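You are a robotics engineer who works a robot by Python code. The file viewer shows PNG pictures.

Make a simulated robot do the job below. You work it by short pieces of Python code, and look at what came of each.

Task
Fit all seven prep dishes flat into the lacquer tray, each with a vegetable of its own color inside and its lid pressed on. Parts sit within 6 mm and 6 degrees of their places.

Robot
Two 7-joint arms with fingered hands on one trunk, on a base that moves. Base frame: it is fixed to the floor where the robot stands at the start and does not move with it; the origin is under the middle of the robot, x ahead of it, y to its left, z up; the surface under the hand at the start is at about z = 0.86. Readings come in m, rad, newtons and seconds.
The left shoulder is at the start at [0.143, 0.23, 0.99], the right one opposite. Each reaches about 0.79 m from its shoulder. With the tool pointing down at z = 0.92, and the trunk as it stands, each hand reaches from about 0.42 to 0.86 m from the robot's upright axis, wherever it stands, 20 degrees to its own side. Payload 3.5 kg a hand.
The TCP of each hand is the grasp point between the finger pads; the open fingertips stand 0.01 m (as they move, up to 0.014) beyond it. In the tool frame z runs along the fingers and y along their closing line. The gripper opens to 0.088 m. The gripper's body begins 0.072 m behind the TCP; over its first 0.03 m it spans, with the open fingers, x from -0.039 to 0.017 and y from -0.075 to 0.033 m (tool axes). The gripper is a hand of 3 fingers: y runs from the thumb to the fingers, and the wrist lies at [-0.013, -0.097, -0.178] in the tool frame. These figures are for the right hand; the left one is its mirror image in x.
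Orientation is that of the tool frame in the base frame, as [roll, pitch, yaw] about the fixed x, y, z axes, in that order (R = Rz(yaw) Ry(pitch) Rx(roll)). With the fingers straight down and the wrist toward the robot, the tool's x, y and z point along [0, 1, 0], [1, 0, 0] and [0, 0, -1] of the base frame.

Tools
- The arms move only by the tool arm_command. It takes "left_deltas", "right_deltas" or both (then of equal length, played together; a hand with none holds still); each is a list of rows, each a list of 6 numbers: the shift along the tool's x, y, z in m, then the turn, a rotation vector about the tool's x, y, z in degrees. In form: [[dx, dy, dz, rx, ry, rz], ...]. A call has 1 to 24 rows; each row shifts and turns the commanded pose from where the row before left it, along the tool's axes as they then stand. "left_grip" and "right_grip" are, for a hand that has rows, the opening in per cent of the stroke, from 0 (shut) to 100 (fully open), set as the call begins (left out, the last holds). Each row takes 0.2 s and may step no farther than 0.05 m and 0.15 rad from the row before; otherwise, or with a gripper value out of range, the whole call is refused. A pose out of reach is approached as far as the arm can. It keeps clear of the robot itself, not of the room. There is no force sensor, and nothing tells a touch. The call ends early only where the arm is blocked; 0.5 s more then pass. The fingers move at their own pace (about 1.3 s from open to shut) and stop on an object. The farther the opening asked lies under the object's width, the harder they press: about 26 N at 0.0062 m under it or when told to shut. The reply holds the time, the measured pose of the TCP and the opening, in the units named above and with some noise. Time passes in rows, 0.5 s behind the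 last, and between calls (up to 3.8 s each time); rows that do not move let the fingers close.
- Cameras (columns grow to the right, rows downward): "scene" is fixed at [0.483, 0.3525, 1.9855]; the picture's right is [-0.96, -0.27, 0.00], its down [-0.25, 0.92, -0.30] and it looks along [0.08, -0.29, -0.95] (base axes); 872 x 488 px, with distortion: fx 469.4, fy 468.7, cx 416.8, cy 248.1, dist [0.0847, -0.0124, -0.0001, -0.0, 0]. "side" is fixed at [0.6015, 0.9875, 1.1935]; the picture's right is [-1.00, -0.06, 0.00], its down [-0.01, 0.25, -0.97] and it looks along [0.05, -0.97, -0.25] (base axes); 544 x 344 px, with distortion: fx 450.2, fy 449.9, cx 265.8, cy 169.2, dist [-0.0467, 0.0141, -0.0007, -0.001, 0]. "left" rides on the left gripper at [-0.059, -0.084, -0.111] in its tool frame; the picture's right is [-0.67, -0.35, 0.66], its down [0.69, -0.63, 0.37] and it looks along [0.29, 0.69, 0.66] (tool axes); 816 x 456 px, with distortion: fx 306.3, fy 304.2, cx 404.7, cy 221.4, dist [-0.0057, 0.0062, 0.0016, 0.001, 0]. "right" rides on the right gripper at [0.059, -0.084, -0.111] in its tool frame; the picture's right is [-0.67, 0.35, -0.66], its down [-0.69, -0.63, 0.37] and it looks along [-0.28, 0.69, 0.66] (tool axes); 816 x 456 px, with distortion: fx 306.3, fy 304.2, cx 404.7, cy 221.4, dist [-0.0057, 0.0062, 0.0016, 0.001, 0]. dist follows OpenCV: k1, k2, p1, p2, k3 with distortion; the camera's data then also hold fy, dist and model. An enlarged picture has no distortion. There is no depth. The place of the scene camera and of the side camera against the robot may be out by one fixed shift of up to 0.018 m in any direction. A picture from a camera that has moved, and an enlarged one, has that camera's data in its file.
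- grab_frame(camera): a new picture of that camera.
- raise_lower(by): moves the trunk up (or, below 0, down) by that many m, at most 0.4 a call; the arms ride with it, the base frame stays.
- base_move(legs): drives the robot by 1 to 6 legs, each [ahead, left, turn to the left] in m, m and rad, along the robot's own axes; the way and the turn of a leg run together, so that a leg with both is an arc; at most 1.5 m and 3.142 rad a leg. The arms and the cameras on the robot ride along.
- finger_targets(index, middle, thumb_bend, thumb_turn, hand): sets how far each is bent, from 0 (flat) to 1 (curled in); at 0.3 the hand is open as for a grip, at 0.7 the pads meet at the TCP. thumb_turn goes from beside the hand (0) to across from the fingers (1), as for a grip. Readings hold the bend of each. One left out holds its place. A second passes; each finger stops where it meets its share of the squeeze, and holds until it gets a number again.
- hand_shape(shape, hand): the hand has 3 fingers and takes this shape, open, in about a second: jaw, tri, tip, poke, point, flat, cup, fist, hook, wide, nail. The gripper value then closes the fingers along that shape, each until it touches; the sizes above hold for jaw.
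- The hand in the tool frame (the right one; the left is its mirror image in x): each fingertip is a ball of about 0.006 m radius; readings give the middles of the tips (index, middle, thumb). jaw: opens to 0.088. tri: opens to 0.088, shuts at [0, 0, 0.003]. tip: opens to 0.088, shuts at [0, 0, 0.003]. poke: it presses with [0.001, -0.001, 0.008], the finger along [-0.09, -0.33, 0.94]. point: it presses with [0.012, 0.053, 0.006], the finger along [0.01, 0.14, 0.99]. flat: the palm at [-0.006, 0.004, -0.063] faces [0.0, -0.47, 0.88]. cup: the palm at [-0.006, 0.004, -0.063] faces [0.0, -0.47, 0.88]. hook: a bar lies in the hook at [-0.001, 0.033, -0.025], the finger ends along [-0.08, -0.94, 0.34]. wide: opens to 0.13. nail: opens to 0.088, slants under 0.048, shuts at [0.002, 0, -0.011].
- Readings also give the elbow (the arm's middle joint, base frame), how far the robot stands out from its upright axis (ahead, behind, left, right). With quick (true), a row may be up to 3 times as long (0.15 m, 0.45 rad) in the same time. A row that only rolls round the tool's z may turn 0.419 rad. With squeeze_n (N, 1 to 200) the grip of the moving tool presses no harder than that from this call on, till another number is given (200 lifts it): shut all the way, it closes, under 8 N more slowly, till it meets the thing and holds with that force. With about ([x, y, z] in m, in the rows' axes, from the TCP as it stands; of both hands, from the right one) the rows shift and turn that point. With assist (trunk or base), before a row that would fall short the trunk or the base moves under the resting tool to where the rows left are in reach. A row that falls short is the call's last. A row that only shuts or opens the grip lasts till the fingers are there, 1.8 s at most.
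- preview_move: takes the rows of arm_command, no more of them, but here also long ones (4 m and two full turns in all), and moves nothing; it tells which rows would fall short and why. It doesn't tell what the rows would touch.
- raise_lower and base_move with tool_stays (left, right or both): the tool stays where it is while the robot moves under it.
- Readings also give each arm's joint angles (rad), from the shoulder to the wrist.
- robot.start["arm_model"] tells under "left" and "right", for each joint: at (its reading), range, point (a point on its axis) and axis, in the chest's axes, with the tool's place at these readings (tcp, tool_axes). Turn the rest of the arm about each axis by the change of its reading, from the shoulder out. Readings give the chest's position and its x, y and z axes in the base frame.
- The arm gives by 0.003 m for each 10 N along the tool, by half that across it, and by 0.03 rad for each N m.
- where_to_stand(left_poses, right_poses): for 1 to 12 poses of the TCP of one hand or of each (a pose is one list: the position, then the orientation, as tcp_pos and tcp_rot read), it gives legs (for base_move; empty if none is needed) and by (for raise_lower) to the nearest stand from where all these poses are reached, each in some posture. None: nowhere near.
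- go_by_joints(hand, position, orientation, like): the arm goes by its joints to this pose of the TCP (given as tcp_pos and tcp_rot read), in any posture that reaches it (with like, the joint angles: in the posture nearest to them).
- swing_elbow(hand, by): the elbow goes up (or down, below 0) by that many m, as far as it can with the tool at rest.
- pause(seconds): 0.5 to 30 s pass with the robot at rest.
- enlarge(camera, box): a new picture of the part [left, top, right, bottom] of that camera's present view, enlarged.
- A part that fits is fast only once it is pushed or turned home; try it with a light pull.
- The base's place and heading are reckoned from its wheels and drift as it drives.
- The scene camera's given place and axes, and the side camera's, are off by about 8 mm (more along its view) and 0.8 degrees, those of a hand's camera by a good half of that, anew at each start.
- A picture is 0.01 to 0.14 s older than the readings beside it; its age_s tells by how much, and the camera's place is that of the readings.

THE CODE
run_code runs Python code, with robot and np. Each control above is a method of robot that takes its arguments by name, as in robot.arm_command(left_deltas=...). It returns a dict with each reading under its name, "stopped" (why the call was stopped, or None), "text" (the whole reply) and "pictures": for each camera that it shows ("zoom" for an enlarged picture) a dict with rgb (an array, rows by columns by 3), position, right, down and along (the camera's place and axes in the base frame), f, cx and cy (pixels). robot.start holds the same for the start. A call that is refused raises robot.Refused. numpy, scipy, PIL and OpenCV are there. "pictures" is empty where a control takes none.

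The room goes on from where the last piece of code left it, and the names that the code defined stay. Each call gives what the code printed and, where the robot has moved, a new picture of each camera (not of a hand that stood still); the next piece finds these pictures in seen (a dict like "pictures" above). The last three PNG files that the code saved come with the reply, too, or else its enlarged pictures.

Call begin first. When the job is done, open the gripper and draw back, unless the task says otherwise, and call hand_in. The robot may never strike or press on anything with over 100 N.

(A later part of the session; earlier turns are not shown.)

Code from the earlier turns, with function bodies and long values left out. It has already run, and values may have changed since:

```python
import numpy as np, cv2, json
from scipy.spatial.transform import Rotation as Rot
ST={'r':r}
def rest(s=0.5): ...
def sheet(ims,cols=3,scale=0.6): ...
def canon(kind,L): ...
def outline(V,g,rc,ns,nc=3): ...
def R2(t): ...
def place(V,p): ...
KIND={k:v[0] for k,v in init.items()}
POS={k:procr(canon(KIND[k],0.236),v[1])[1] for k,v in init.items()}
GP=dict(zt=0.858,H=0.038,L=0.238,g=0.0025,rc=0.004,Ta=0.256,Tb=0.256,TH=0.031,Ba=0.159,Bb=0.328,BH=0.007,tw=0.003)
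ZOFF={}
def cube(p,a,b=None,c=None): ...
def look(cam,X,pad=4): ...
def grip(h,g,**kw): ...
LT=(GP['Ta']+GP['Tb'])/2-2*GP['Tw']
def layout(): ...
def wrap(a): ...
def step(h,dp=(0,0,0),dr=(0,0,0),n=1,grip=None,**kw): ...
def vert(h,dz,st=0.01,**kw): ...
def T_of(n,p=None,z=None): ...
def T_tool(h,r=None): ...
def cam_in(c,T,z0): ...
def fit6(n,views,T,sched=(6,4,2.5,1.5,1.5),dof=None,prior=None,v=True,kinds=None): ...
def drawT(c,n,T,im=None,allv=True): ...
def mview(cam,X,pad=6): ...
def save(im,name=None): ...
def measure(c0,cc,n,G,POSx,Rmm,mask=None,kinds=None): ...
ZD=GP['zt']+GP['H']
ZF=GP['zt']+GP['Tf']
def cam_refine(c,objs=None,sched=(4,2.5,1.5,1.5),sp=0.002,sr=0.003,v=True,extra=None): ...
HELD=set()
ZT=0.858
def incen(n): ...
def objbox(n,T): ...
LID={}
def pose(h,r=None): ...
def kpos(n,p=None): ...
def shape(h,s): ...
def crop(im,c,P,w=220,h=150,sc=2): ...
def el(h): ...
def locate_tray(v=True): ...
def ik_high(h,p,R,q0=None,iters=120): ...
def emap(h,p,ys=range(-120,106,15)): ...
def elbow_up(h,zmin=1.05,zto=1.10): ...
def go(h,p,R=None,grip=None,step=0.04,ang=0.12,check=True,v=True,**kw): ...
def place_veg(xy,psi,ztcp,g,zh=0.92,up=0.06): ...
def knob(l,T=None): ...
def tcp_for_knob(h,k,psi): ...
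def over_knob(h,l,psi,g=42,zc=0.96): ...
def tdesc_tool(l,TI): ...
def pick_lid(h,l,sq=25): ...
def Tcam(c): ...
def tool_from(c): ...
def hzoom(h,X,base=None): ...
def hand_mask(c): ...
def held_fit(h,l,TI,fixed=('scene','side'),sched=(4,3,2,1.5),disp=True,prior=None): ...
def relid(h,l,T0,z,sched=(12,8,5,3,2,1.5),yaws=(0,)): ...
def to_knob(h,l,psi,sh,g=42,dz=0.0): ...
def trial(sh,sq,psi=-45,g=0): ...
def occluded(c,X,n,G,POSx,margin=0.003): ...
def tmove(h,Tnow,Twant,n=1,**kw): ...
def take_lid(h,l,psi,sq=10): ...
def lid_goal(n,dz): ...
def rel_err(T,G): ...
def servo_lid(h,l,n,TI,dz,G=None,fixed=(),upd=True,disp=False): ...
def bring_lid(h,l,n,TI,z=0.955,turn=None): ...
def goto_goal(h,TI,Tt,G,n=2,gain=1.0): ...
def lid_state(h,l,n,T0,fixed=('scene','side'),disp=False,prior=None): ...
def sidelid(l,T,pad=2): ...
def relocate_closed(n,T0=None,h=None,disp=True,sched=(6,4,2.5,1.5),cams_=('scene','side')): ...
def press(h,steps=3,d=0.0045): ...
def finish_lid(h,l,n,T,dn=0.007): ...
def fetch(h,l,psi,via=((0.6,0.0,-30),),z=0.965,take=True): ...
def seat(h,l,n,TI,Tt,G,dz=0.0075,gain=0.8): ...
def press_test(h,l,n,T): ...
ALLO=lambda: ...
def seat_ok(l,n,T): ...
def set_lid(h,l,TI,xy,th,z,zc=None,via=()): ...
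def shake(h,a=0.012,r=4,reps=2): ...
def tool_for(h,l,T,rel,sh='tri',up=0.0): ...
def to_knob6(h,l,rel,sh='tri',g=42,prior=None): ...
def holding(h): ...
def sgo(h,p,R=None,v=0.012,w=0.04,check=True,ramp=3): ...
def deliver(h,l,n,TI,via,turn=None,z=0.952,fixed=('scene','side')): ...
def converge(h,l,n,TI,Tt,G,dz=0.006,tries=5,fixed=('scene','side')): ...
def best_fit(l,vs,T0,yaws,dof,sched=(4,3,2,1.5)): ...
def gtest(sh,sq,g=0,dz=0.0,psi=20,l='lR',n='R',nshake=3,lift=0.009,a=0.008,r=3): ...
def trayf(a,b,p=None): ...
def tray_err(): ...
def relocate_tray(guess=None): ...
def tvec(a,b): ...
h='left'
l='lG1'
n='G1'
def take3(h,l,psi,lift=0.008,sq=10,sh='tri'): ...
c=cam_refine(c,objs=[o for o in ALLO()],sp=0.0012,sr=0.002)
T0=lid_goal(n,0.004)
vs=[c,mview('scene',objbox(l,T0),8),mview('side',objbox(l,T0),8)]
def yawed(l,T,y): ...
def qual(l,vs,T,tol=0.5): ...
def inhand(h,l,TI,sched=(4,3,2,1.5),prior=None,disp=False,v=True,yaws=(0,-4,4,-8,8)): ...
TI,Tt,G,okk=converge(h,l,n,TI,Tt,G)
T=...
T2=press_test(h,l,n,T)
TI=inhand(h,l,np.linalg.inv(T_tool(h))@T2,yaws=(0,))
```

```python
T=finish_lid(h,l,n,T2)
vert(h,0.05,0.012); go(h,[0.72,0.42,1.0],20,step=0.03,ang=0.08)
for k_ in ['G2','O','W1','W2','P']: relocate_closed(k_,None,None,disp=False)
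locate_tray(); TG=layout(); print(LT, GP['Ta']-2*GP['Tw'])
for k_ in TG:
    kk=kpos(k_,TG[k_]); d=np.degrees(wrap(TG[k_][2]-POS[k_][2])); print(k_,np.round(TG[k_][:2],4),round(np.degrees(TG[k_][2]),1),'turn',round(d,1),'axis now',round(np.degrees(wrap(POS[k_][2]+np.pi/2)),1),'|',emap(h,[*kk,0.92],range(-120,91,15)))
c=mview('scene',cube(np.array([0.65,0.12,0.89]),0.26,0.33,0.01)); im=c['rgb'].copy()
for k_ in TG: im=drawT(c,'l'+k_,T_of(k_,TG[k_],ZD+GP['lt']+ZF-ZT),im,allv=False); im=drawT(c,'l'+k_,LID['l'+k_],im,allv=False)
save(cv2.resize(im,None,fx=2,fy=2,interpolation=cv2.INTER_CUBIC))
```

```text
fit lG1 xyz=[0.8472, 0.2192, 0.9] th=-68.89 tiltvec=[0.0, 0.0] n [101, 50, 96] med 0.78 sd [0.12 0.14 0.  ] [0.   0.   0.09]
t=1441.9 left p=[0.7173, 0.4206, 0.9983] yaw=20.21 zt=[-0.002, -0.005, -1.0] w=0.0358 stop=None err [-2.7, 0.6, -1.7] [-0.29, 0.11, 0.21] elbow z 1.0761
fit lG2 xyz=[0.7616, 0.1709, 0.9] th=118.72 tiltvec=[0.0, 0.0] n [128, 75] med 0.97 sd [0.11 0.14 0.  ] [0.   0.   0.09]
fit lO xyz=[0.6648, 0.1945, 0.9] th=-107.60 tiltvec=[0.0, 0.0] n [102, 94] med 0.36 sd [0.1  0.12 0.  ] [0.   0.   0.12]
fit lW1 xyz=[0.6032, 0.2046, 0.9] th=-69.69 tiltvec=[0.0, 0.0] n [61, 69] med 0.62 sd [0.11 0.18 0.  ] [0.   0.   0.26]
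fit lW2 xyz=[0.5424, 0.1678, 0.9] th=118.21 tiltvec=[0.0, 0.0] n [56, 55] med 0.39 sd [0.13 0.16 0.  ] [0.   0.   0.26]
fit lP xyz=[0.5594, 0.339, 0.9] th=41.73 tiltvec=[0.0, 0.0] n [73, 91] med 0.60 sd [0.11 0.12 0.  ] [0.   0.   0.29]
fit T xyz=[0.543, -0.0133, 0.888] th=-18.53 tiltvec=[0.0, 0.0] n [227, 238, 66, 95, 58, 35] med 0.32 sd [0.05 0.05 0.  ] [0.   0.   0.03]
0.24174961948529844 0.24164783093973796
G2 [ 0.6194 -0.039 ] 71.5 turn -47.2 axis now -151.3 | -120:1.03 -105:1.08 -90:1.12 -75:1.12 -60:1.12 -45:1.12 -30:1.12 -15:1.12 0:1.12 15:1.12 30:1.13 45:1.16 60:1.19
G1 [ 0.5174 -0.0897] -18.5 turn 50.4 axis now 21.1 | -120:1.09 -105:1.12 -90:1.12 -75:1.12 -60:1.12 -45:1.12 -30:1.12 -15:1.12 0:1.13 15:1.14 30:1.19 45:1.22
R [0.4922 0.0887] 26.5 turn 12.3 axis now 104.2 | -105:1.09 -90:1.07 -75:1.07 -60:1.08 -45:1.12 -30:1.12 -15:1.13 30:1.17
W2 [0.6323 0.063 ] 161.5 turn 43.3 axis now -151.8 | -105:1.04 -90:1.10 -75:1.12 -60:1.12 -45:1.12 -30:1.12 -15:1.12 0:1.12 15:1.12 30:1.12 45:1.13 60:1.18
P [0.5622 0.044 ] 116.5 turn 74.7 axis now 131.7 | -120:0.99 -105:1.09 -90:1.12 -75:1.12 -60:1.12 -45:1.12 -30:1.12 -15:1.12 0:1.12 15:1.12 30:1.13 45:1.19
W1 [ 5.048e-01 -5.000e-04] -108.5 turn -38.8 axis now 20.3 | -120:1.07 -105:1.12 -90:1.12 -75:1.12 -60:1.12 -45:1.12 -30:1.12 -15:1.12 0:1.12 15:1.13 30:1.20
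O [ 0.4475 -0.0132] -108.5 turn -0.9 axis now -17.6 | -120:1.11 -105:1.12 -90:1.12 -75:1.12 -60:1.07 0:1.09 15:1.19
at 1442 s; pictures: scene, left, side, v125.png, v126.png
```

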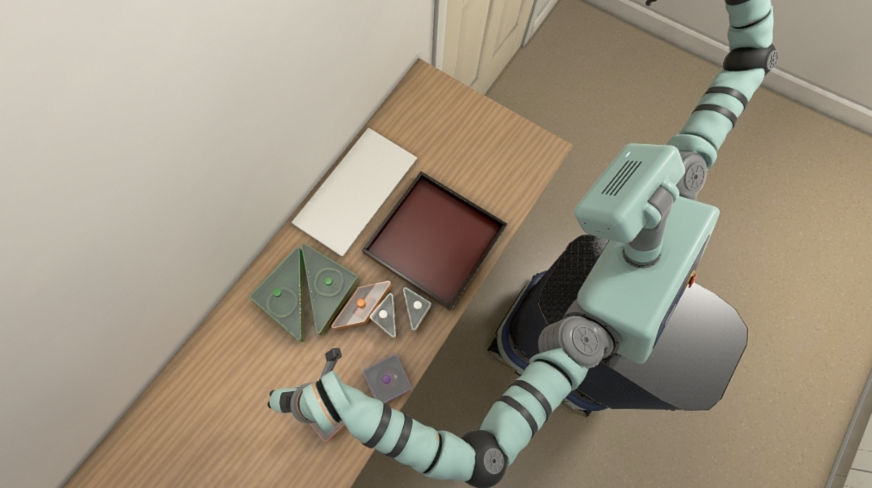

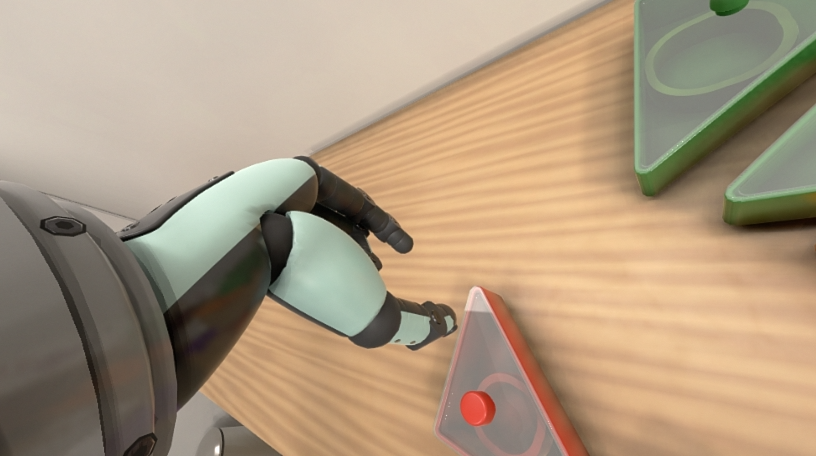

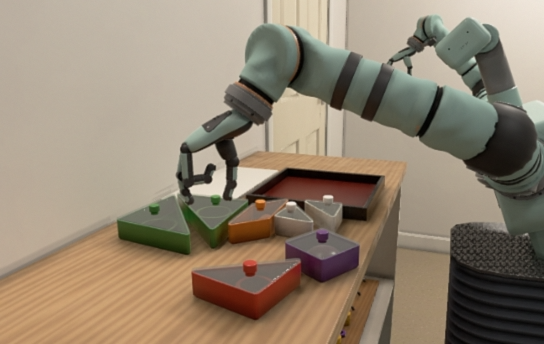

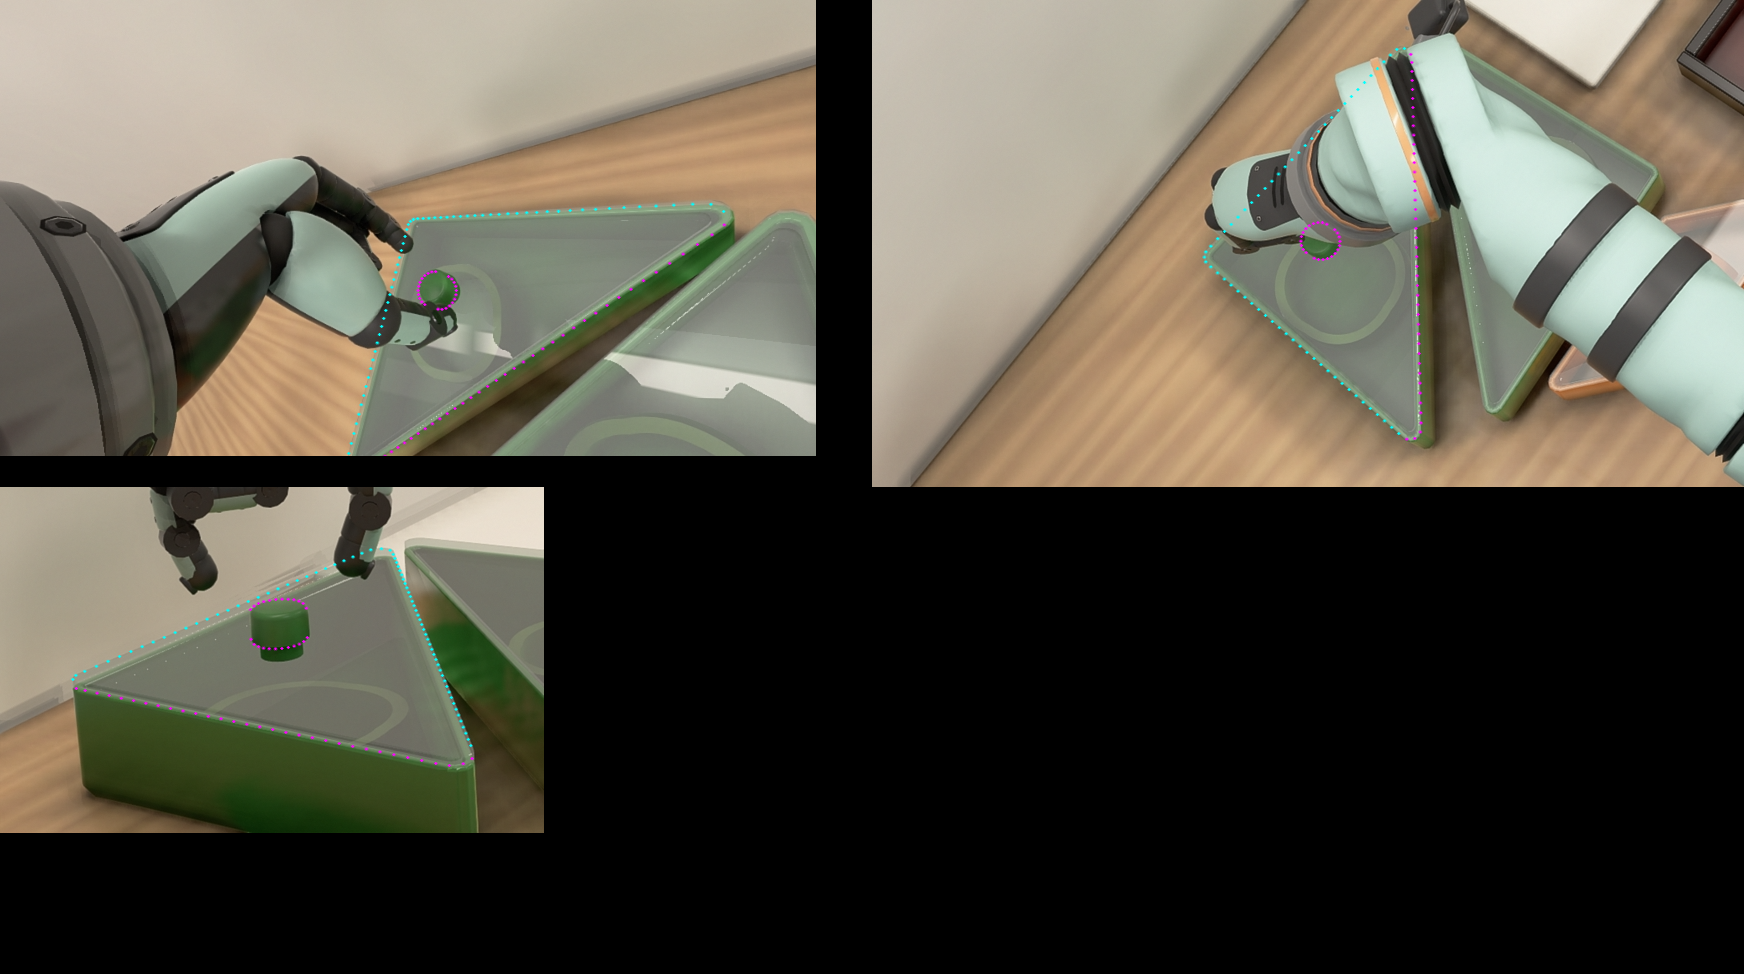

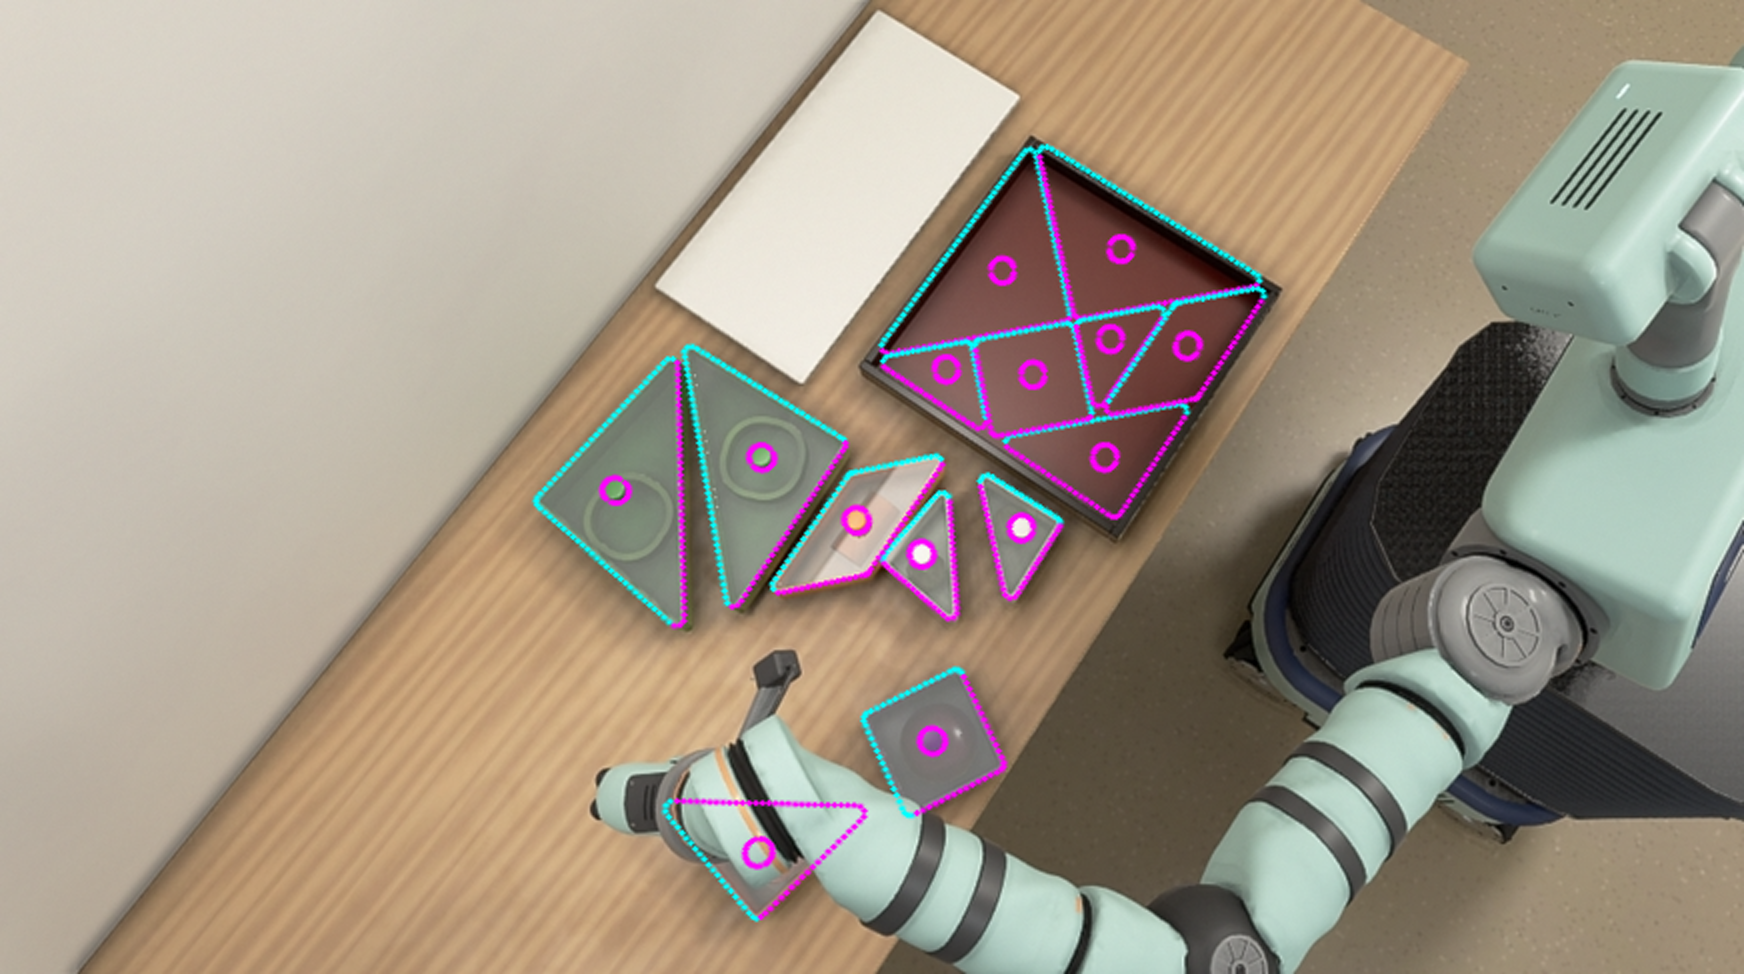

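```python
shape(h,'tri'); grip(h,42); l='lG2'; n='G2'; k=knob(l)
go(h,[*tcp_for_knob(h,k,36),0.965],36,step=0.03,ang=0.08)
def hang_test(h,l,n,psi,sh='tri',sq=10,lift=0.014,waits=(1,3,4,5)):
    TI=to_knob(h,l,psi,sh); grip(h,0,squeeze_n=sq); rest(); TI=inhand(h,l,TI,yaws=(0,)); holding(h)
    vert(h,lift,0.003)
    for t in waits:
        rest(t); TI=inhand(h,l,TI,sched=(6,4,3,2,1.5),yaws=(0,))
        if ST['r'][h+'_gripper_width']<0.005: break
    T=T_tool(h)@TI; im=look('side',np.vstack([objbox(l,T),objbox(l,T)-[0,0,0.05]]),4)['rgb']
    vert(h,-lift-0.0005,0.003); rest(); T=T_tool(h)@TI; grip(h,42); vert(h,0.022,0.008); rest(); relocate_closed(n,T,h,disp=False,sched=(10,6,4,2.5,1.5)); return im
save(cv2.resize(hang_test(h,l,n,36),None,fx=2,fy=2))
```

```text
t=1448.1 left p=[0.7557, 0.1676, 0.964] yaw=36.08 zt=[-0.005, 0.005, -1.0] w=0.0365 stop=None err [1.2, 0.1, -1.0] [0.3, 0.26, 0.08] elbow z 1.1
last correction [0.7 0.2 0.1]
    knob base in tool [-0.6, -1.5, 11.7] normal tilt(deg) [0.09, 0.32] yaw 82.88 q 87 0 [[-6.7, 23.7], [6.4, 24.3], [-0.2, -25.3]] 0.0365
    knob base in tool [0.0, -2.0, 11.6] normal tilt(deg) [0.09, 0.82] yaw 82.55 q 75 0 [[-6.1, 9.9], [6.9, 12.1], [-0.1, -13.7]] 0.0118
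    knob base in tool [0.3, -1.8, 12.4] normal tilt(deg) [0.24, -2.62] yaw 85.32 q 64 0 [[-7.8, 8.6], [7.6, 11.8], [-0.9, -12.9]] 0.0119
    knob base in tool [0.3, -1.8, 12.7] normal tilt(deg) [0.29, -2.79] yaw 85.90 q 66 0 [[-7.8, 8.6], [7.6, 11.8], [-0.9, -12.9]] 0.0119
    knob base in tool [0.4, -2.1, 12.6] normal tilt(deg) [0.18, -2.41] yaw 85.09 q 67 0 [[-7.8, 8.6], [7.5, 11.3], [-0.9, -12.9]] 0.0129
    knob base in tool [0.8, -2.2, 12.6] normal tilt(deg) [1.47, -2.94] yaw 86.90 q 66 0 [[-7.0, 8.9], [8.5, 12.4], [-0.1, -13.5]] 0.0125
fit lG2 xyz=[0.7599, 0.1721, 0.9] th=122.37 tiltvec=[0.0, 0.0] n [91, 71, 94] med 1.03 sd [0.1  0.13 0.  ] [0.   0.   0.08]
at 1476 s; pictures: scene, left, side, v127.png
```

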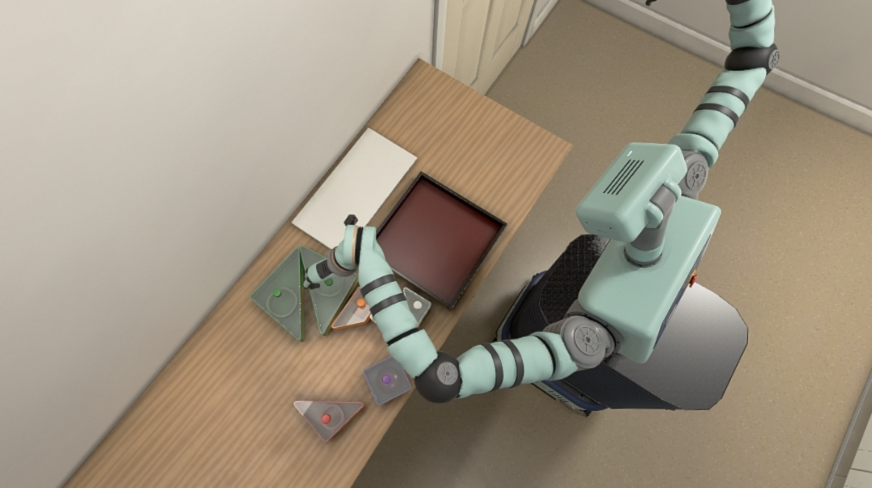

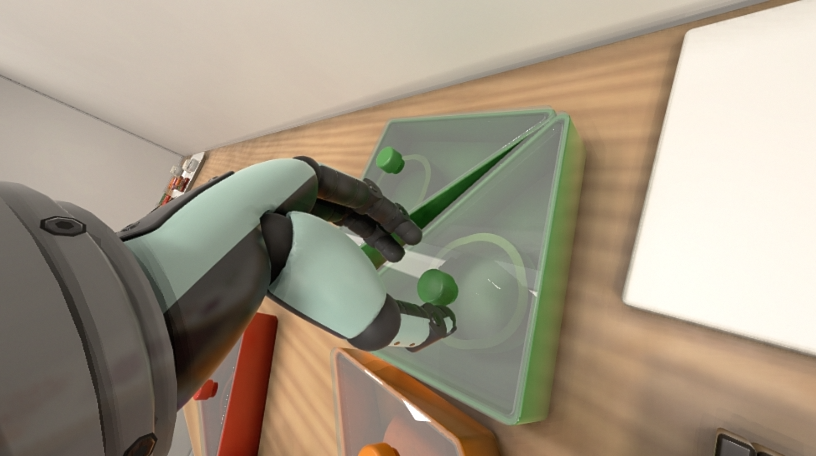

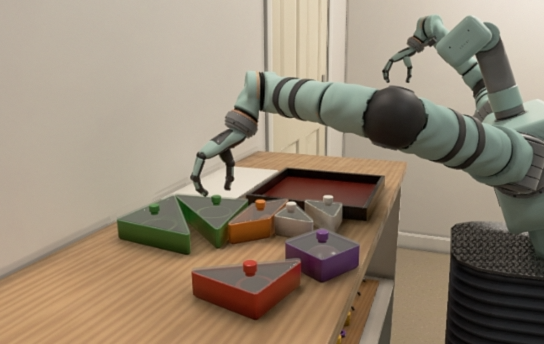

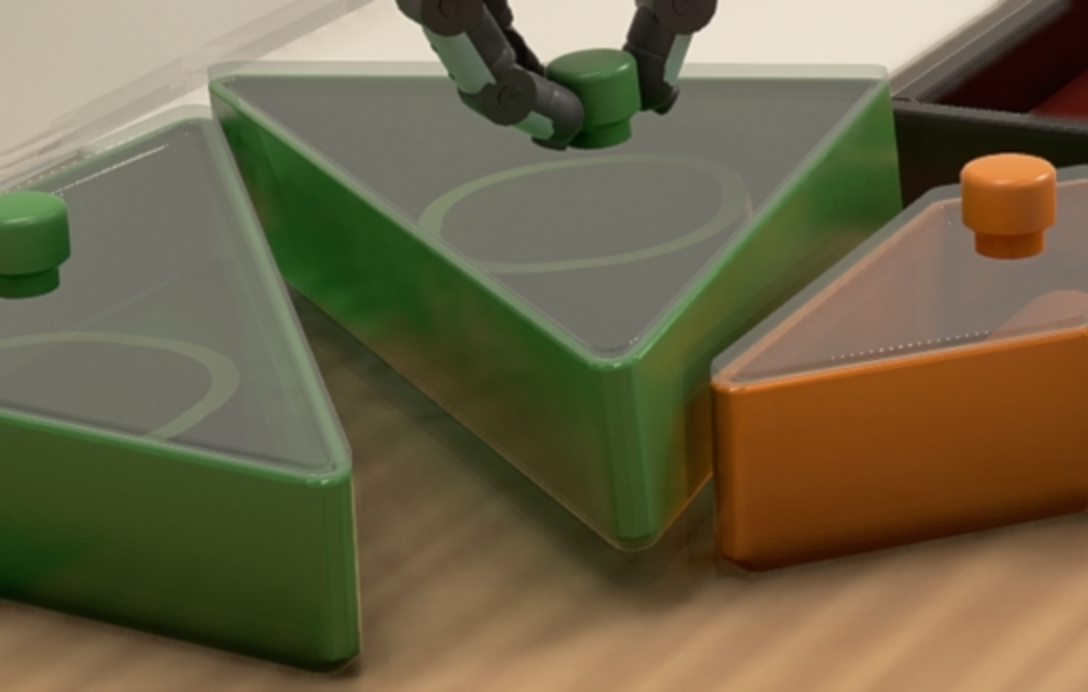

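```python
ZTR=ZD+GP['lt']+(ZF-ZT)   # lid plate top of a dish standing in the tray
def poly(n,p=None):
    p=POS[n] if p is None else p; P,N=outline(canon(KIND[n],GP['L']),GP['g'],GP['rc'],20,5); return place(P,p)
def sdist(P,Q):
    """signed distance between two convex outlines (SAT on edge normals; lower bound when apart)"""
    best=-1e9
    for A,B in ((P,Q),(Q,P)):
        E=np.roll(A,-1,0)-A; k=np.linalg.norm(E,axis=1)>1e-6; N=np.c_[E[k,1],-E[k,0]]/np.linalg.norm(E[k],axis=1)[:,None]
        if ((A[k]-A.mean(0))*N).sum(1).mean()<0: N=-N
        best=max(best,((B@N.T).min(0)-(A@N.T).max(0)).max())
    return best
circ_=lambda c,r:np.array(c)+r*np.c_[np.cos(np.arange(16)*np.pi/8),np.sin(np.arange(16)*np.pi/8)]
def from_knob(n,kxy,th): return np.r_[np.array(kxy)-R2(np.radians(th))@incen(n),np.radians(th)]
DISH=['G1','G2','R','O','P','W1','W2']
def pathclear(n,wps):
    for a,b in zip(wps[:-1],wps[1:]):
        out={}
        for s in np.linspace(0,1,15):
            w=np.array(a)*(1-s)+np.array(b)*s; P=poly(n,from_knob(n,w[:2],w[2]))
            for o in DISH:
                if o!=n: out['k'+o]=min(out.get('k'+o,1),sdist(P,circ_(kpos(o),0.0095))); out[o]=min(out.get(o,1),sdist(P,poly(o)))
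        print(np.round(a,3),'->',np.round(b,3),{k:round(v*1000) for k,v in out.items() if v<0.02})
def gaps(n,p=None,among=None):
    P=poly(n,p); Q=(P-POS['T'][:2])@R2(POS['T'][2]); w=LT/2
    g={'far':w-Q[:,0].max(),'near':w+Q[:,0].min(),'left':w-Q[:,1].max(),'right':w+Q[:,1].min()}
    for o in (INTRAY if among is None else among):
        if o!=n: g[o]=sdist(P,poly(o))
    return {k:round(v*1000,1) for k,v in g.items() if v<0.02}
INTRAY=[]
_layout=globals().get('_layout',layout)
def layout():
    T=_layout(); T['G1'],T['G2']=T['G2'],T['G1']; return T     # the two greens swap places
TG=layout()
def shifted(p,du,dv,dth=0): return p+np.r_[R2(POS['T'][2])@[du/1000,dv/1000],np.radians(dth)]
pg=shifted(TG['G2'],0,13); print(gaps('G2',pg),gaps('G2',TG['G2']))
k0=kpos('G2'); kg=kpos('G2',pg)
wps=[(*k0,122.4),(0.725,0.07,110),(0.62,-0.02,50),(*kg,-18.5)]
pathclear('G2',wps)
for w in wps: print(np.round(w,3),ik_high(h,np.r_[w[:2],0.965],w[2]-83)[:2])
```

```text
Traceback (most recent call last):
  File "code138", line 35, in <module>
    pg=shifted(TG['G2'],0,13); print(gaps('G2',pg),gaps('G2',TG['G2']))
                                     ~~~~^^^^^^^^^
  File "code138", line 24, in gaps
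    P=poly(n,p); Q=(P-POS['T'][:2])@R2(POS['T'][2]); w=LT/2
  File "code138", line 3, in poly
    p=POS[n] if p is None else p; P,N=outline(canon(KIND[n],GP['L']),GP['g'],GP['rc'],20,5); return place(P,p)
                                      ~~~~~~~^^^^^^^^^^^^^^^^^^^^^^^^^^^^^^^^^^^^^^^^^^^^^^
  File "code10", line 25, in outline
    t=((np.arange(ns[i])+0.5)/ns[i])[:,None]
                  ~~^^^
TypeError: 'int' object is not subscriptable
at 1476 s; pictures: none, as the robot has not moved
```

```python
def poly(n,p=None):
    p=POS[n] if p is None else p; V=canon(KIND[n],GP['L']); P,N=outline(V,GP['g'],GP['rc'],[2]*len(V),7)
    c=P.mean(0); P=P[np.argsort(np.arctan2(*(P-c).T[::-1]))]; return place(P,p)
pg=shifted(TG['G2'],0,13); print(gaps('G2',pg),gaps('G2',TG['G2']))
k0=kpos('G2'); kg=kpos('G2',pg)
wps=[(*k0,122.4),(0.725,0.07,110),(0.62,-0.02,50),(*kg,-18.5)]
pathclear('G2',wps)
for w in wps: print(np.round(w,3),ik_high(h,np.r_[w[:2],0.965],w[2]-83)[:2])
```

```text
{'far': np.float64(11.4), 'near': np.float64(11.4), 'right': np.float64(14.3)} {'far': np.float64(11.4), 'near': np.float64(11.4), 'right': np.float64(1.3)}
[  0.752   0.167 122.4  ] -> [7.25e-01 7.00e-02 1.10e+02] {'G1': 1, 'O': 7}
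[7.25e-01 7.00e-02 1.10e+02] -> [ 6.2e-01 -2.0e-02  5.0e+01] {}
[ 6.2e-01 -2.0e-02  5.0e+01] -> [  0.525  -0.068 -18.5  ] {}
[  0.752   0.167 122.4  ] (np.float64(7.485701782931922e-17), array([0.4484352 , 0.29831855, 1.12255272]))
[7.25e-01 7.00e-02 1.10e+02] (np.float64(2.568566255663806e-16), array([0.46254921, 0.26763962, 1.12107054]))
[ 6.2e-01 -2.0e-02  5.0e+01] (np.float64(1.1772047921944295e-16), array([0.44163178, 0.31046401, 1.1229627 ]))
[  0.525  -0.068 -18.5  ] (np.float64(2.1087530894353873e-16), array([0.45284641, 0.29121816, 1.12080919]))
at 1476 s; pictures: none, as the robot has not moved
```

```python
def grab(h,n,psi,sh='tri',sq=10):
    l='l'+n
    if ST['r'][h+'_shape']!=sh: vert(h,0.014); shape(h,sh)
    TI=to_knob(h,l,psi,sh); grip(h,0,squeeze_n=sq); rest(); TI=inhand(h,l,TI,yaws=(0,)); holding(h); HELD.add(n); return TI
def relyaw(TI): return np.degrees(np.arctan2(TI[0,0],TI[1,0]))
def lift(h,l,TI,z):
    vert(h,0.008,0.003); holding(h); sgo(h,np.r_[pose(h)[0][:2],z],None,v=0.01,ramp=2); return inhand(h,l,TI,sched=(7,5,3,2,1.5),yaws=(0,))
def via(h,l,TI,wps,z):
    for x,y,th in wps:
        psi=th-relyaw(TI); sgo(h,[x,y,z],psi,v=0.014,w=0.055); TI=inhand(h,l,TI,sched=(7,5,3,2,1.5),yaws=(0,))
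    return TI
def measure_held(h,n,TI,fixed=('scene','side'),disp=False,v=True):
    l='l'+n; rest(); c=mview(h,None); c['mask']=hand_mask(c); c=cam_refine(c,objs=ALLO(),sp=0.0012,sr=0.002,v=False); Tt=tool_from(c)
    T=fit6(l,[c],Tt@TI,sched=(6,4,3,2),prior=[0.0012]*3+[0.03,0.03,0.06],v=False)
    vs=[c]+[mview(k,objbox(l,T)) for k in fixed]
    T=fit6(l,vs,T,sched=(2.5,1.5),prior=[0.001]*3+[0.01]*3,v=v); TI=np.linalg.inv(Tt)@T
    if v: print('   ',tdesc_tool(l,TI),ST['r'][h+'_gripper_width'])
    if disp: save(sheet([drawT(x,l,T,allv=False) for x in vs],2,1))
    return T,TI,Tt
def bottom(n,T):
    P=poly(n,np.zeros(3)); X=np.c_[P,np.full(len(P),-(ZD+GP['lt']-ZT))]@T[:3,:3].T+T[:3,3]; return X
def report_held(n,T):
    B=bottom(n,T); th=np.arctan2(T[1,0],T[0,0]); pb=np.r_[(T[:3,3]-T[:3,2]*(ZD+GP['lt']-ZT))[:2],th]
    print('   bottom z %.4f..%.4f'%(B[:,2].min(),B[:,2].max()),'gaps(bottom)',{k:float(v) for k,v in gaps(n,pb).items()},'gaps(top)',{k:float(v) for k,v in gaps(n,np.r_[T[:2,3],th]).items()})
TI=grab(h,n,38); TI=lift(h,l,TI,0.957); TI=via(h,l,TI,wps[1:],0.957)
T,TI,Tt=measure_held(h,n,TI,disp=True); report_held(n,T); print(el(h))
```

```text
last correction [-0.2  0.3 -0.6]
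    knob base in tool [0.0, -0.6, 11.1] normal tilt(deg) [0.01, 0.02] yaw 84.17 q 80 0 [[-7.0, 23.7], [6.7, 25.0], [-0.3, -25.3]] 0.037
    knob base in tool [0.7, -1.5, 11.1] normal tilt(deg) [0.35, 0.91] yaw 84.20 q 75 0 [[-6.6, 10.2], [6.8, 12.9], [-0.3, -12.4]] 0.012
    knob base in tool [1.4, -1.0, 11.9] normal tilt(deg) [0.19, -0.93] yaw 83.90 q 55 0 [[-7.7, 8.8], [7.5, 13.3], [-0.7, -11.7]] 0.011
    knob base in tool [1.3, -1.5, 12.6] normal tilt(deg) [-0.94, -2.81] yaw 82.19 q 63 0 [[-7.7, 8.8], [7.0, 12.7], [0.6, -12.7]] 0.0109
    knob base in tool [1.2, -2.3, 12.8] normal tilt(deg) [0.85, -2.75] yaw 82.75 q 62 0 [[-8.6, 8.7], [7.3, 12.6], [-1.5, -13.4]] 0.0091
    knob base in tool [1.6, -1.9, 12.9] normal tilt(deg) [1.89, -5.67] yaw 83.77 q 76 0 [[-6.6, 8.5], [7.3, 13.0], [-0.4, -12.1]] 0.0101
fit lG2 xyz=[0.5262, -0.0775, 0.9429] th=-17.60 tiltvec=[4.74, -2.93] n [73, 48, 57] med 0.48 sd [0.17 0.19 0.14] [0.14 0.15 0.16]
    knob base in tool [1.9, -1.5, 13.5] normal tilt(deg) [1.96, -5.15] yaw 83.55 0.0101
   bottom z 0.8949..0.9083 gaps(bottom) {'far': 5.5, 'near': 17.4, 'right': 18.1} gaps(top) {'far': 6.4, 'near': 16.5, 'right': 14.1}
elbow=[0.4774, 0.2888, 1.0479] q=[1.909, 1.244, -1.007, 1.82, 2.51, -1.485, 0.059]
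at 1502 s; pictures: scene, left, side, v128.png
```

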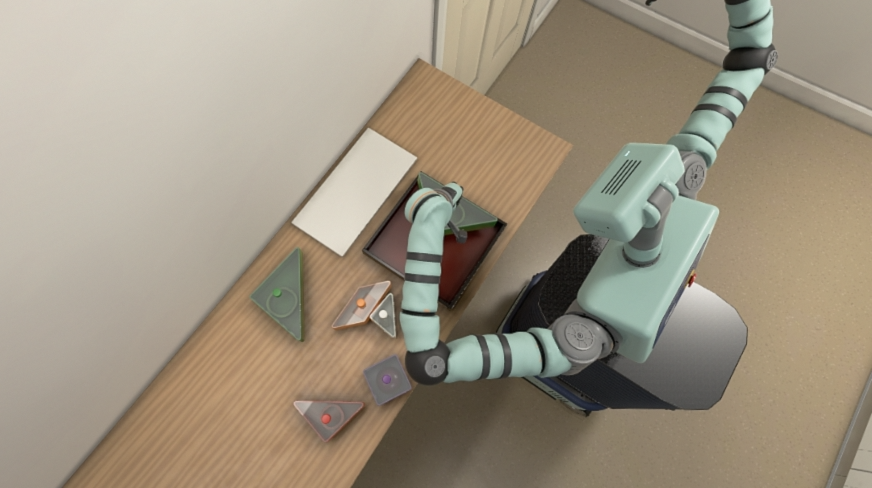

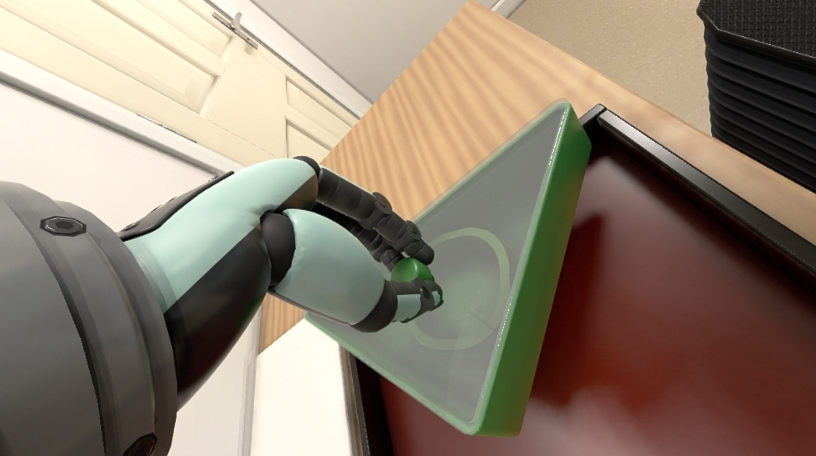

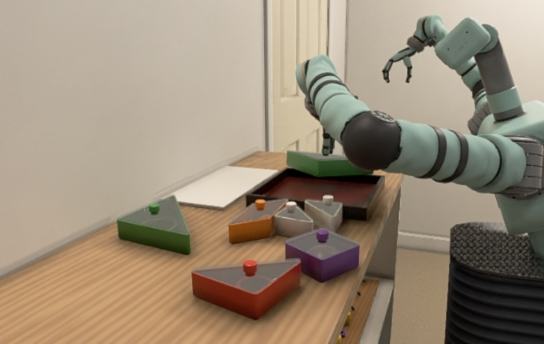

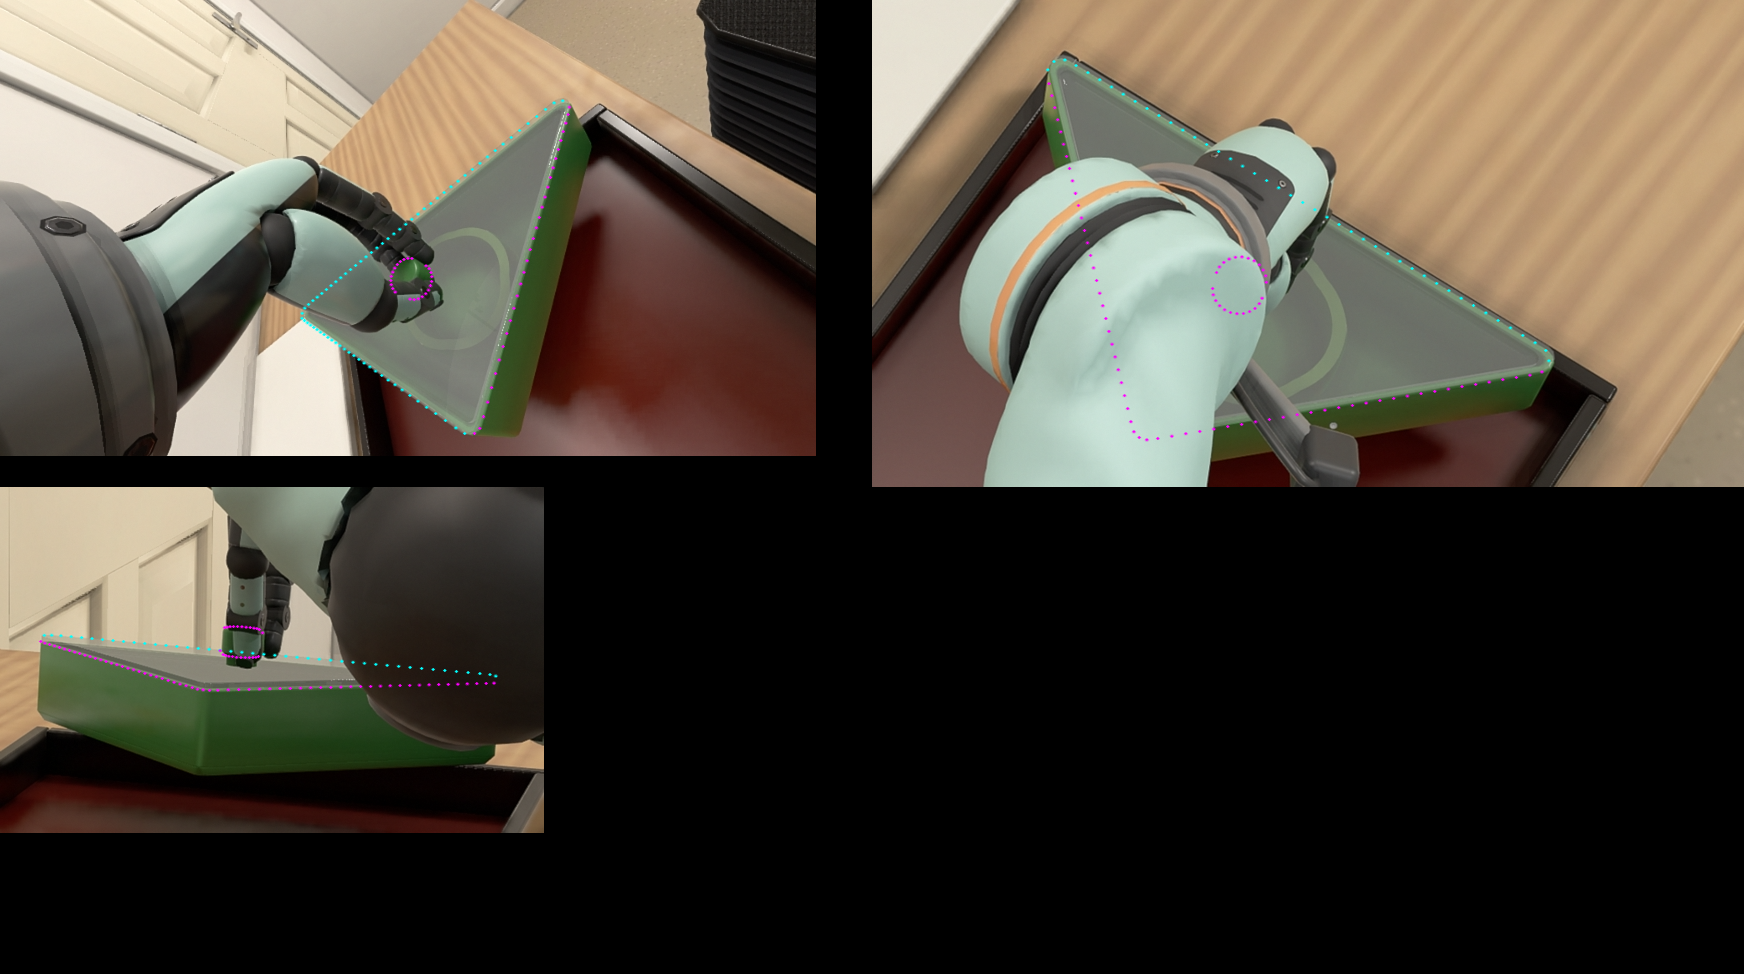

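```python
def goal_T(n,p,dz,T=None,keep=0.0):
    G=T_of(n,p,ZTR+dz)
    if T is not None and keep:   # keep a share of the present tilt
        ax=np.cross([0,0,1],T[:3,2]); G[:3,:3]=Rot.from_rotvec(ax*keep).as_matrix()@G[:3,:3]
    return G
def release(h,n,T,up=0.026,disp=True,g=42):
    grip(h,g); vert(h,up,0.008); rest(); ZOFF[n]=ZF-ZT; HELD.discard(n); POS[n]=np.r_[T[:2,3],np.arctan2(T[1,0],T[0,0])]
    if n not in INTRAY: INTRAY.append(n)
    T=relocate_closed(n,T,h,disp=disp,sched=(7,5,3,2,1.5)); off(n); return T
def off(n):
    d=POS[n]-TG[n]; k={'Q':np.pi/2,'Pm':np.pi}.get(KIND[n],2*np.pi); e=R2(POS['T'][2]).T@d[:2]*1000
    print(n,'off place: fwd %.1f left %.1f turn %.2f'%(e[0],e[1],np.degrees((d[2]+k/2)%k-k/2)),{a:float(b) for a,b in gaps(n).items()})
G=goal_T(n,pg,0.031,T,0.3); tmove(h,Tt,G@np.linalg.inv(TI),4); holding(h)
vert(h,-0.022,0.006); holding(h); T,TI,Tt=measure_held(h,n,TI); report_held(n,T)
G=goal_T(n,pg,-0.0005); tmove(h,Tt,G@np.linalg.inv(TI),5); rest(); print(el(h))
T=release(h,n,G)
```

```text
fit lG2 xyz=[0.521, -0.0782, 0.9152] th=-20.27 tiltvec=[2.2, -1.71] n [73, 55, 60] med 0.38 sd [0.15 0.19 0.14] [0.12 0.15 0.15]
    knob base in tool [2.5, -1.4, 13.5] normal tilt(deg) [2.64, -5.82] yaw 81.77 0.0101
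   bottom z 0.8699..0.8768 gaps(bottom) {'far': 12.1, 'near': 10.9, 'right': 12.2} gaps(top) {'far': 12.8, 'near': 10.2, 'right': 10.3}
elbow=[0.4753, 0.3097, 1.0175] q=[1.74, 1.285, -0.951, 1.892, 2.459, -1.314, -0.04]
fit lG2 xyz=[0.5212, -0.076, 0.9076] th=-17.88 tiltvec=[0.0, 0.0] n [99, 52, 91] med 1.59 sd [0.14 0.14 0.  ] [0.   0.   0.13]
G2 off place: fwd -0.8 left 14.3 turn 0.65 {'far': 11.9, 'near': 11.0, 'right': 14.4}
at 1509 s; pictures: scene, left, side, v129.png
```

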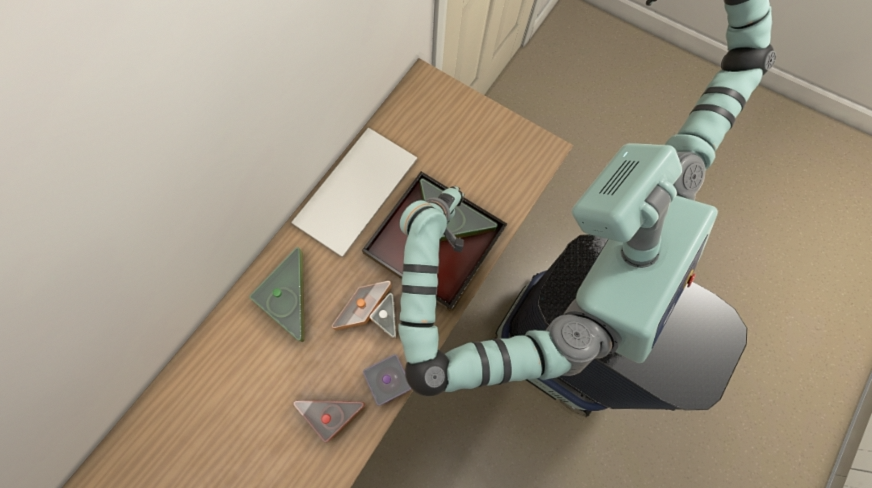

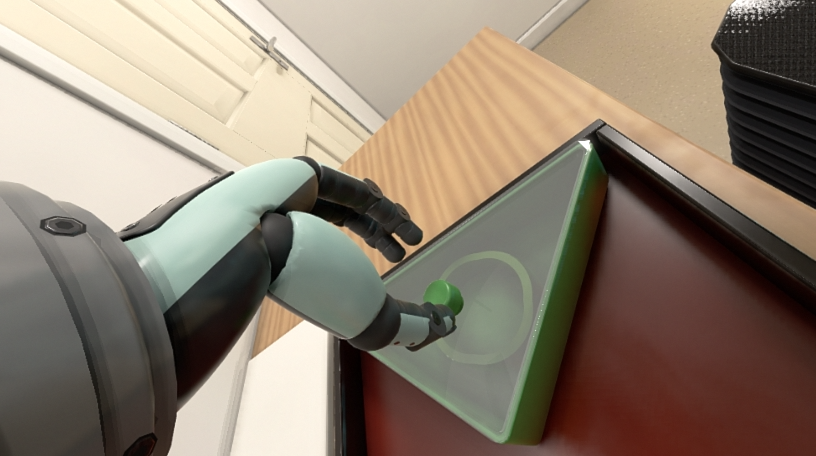

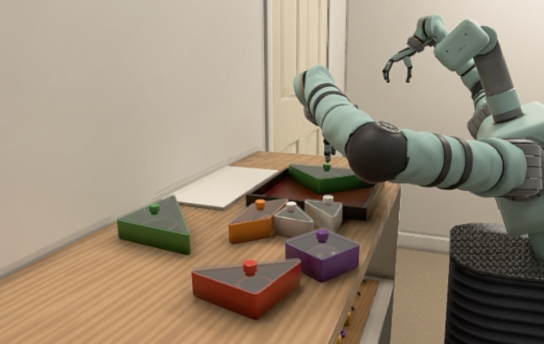

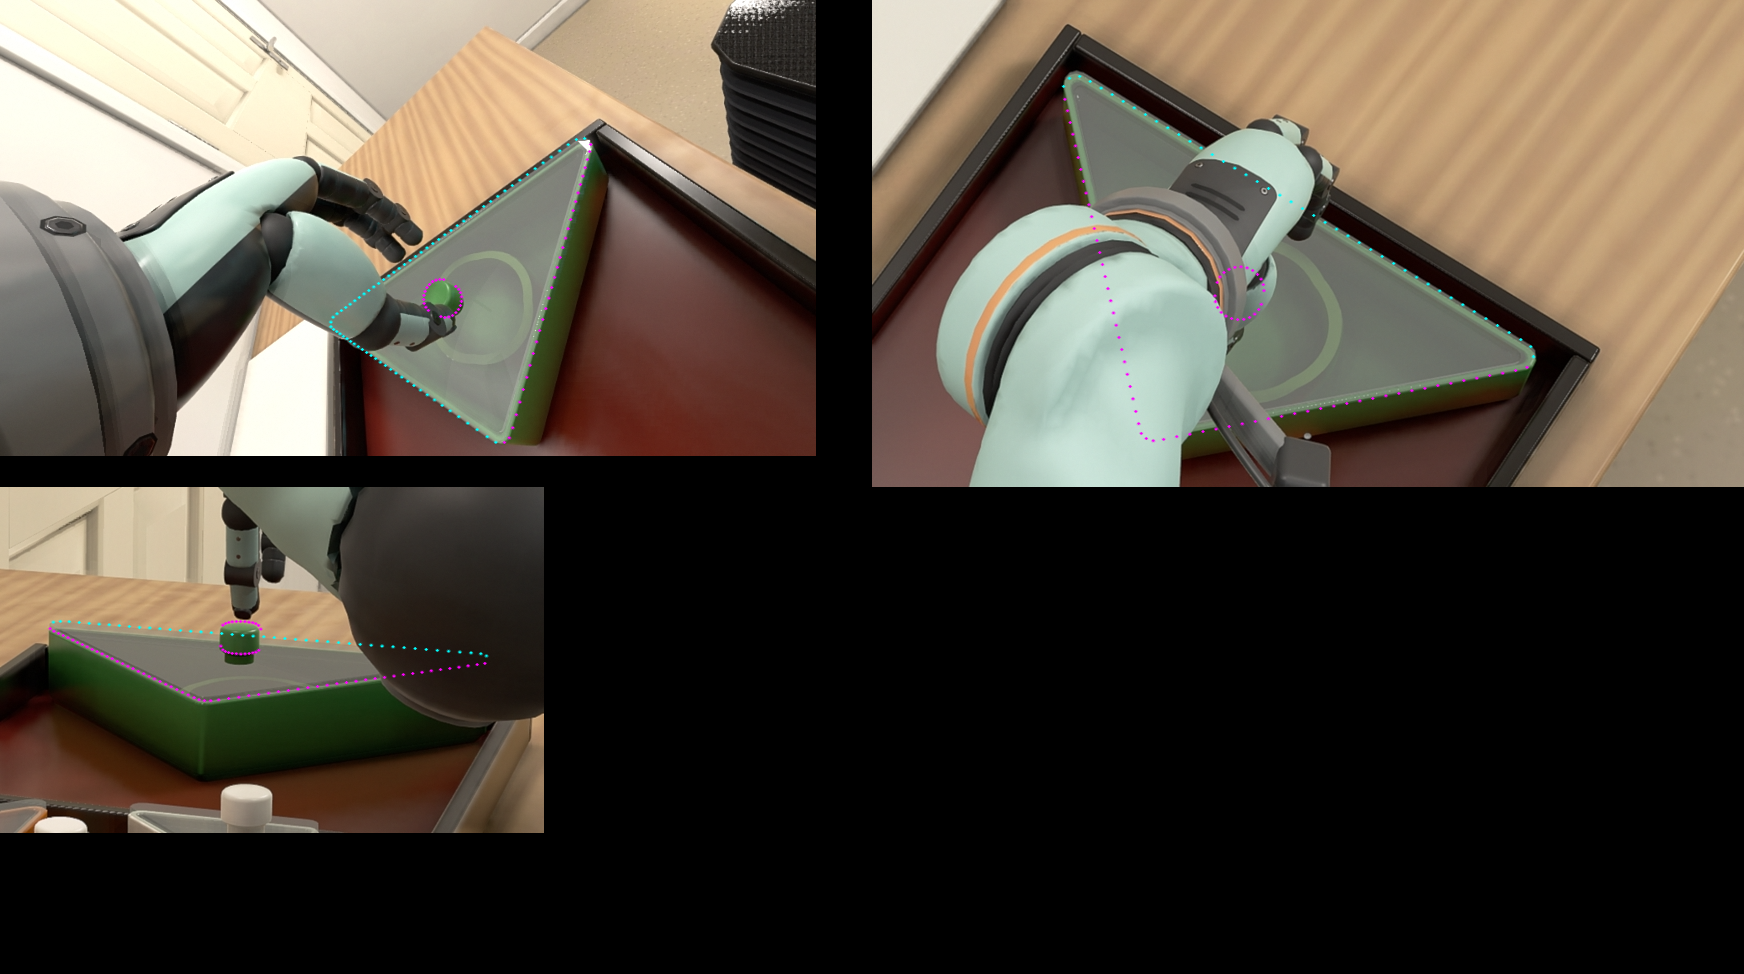

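```python
elbow_up(h,1.08,1.11); vert(h,0.03); go(h,[0.60,0.06,0.985],-50,step=0.03,ang=0.08); rest()
T0=LID[l]; c=mview(h,None); c['mask']=hand_mask(c); c=cam_refine(c,objs=ALLO(),sp=0.0012,sr=0.002)
vs=[c,mview('scene',objbox(l,T0),6),mview('side',objbox(l,T0),6)]
p_=POS.pop(n); T=fit6(l,vs,T0,sched=(4,3,2,1.5)); T=fit6(l,vs,T_of(l,p_,T[2,3]),sched=(4,3,2,1.5),dof=[0,1,2,5]); POS[n]=p_
save(sheet([drawT(v,l,T,allv=False) for v in vs],2,1))
# same free fit on a dish on the table, for comparison
for k_ in ('G1','O','W1'):
    T0_=LID['l'+k_]; p2=POS.pop(k_); fit6('l'+k_,[mview('scene',objbox('l'+k_,T0_),6),mview('side',objbox('l'+k_,T0_),6)],T0_,sched=(3,2,1.5),dof=[0,1,2,5]); POS[k_]=p2
```

```text
elbow 1.037 -> 1.107
t=1515.0 left p=[0.6016, 0.0615, 0.9837] yaw=-49.80 zt=[-0.005, -0.003, -1.0] w=0.0355 stop=None err [1.6, 1.5, -1.3] [-0.2, 0.28, 0.2] elbow z 1.1158
cam left n 183 med 0.17 true-minus-read at TCP (mm) [0.1 0.3 0.3] rot [-0.08  0.02  0.08] sd [0.3 0.4 0.4 1.1 1.  1.1]
fit lG2 xyz=[0.5216, -0.0777, 0.906] th=-18.10 tiltvec=[-0.75, -0.01] n [109, 128, 119] med 0.78 sd [0.11 0.12 0.1 ] [0.12 0.09 0.11]
fit lG2 xyz=[0.5216, -0.0774, 0.9063] th=-18.08 tiltvec=[0.0, 0.0] n [109, 128, 119] med 1.09 sd [0.11 0.14 0.1 ] [0.  0.  0.1]
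fit lG1 xyz=[0.8472, 0.2193, 0.8999] th=-68.96 tiltvec=[0.0, 0.0] n [128, 80] med 0.51 sd [0.09 0.14 0.13] [0.   0.   0.08]
fit lO xyz=[0.6649, 0.1944, 0.8996] th=-107.61 tiltvec=[0.0, 0.0] n [102, 94] med 0.36 sd [0.1  0.13 0.12] [0.   0.   0.11]
fit lW1 xyz=[0.6032, 0.2047, 0.9] th=-69.71 tiltvec=[0.0, 0.0] n [61, 70] med 0.64 sd [0.11 0.22 0.14] [0.   0.   0.26]
at 1515 s; pictures: scene, left, side, v130.png
```

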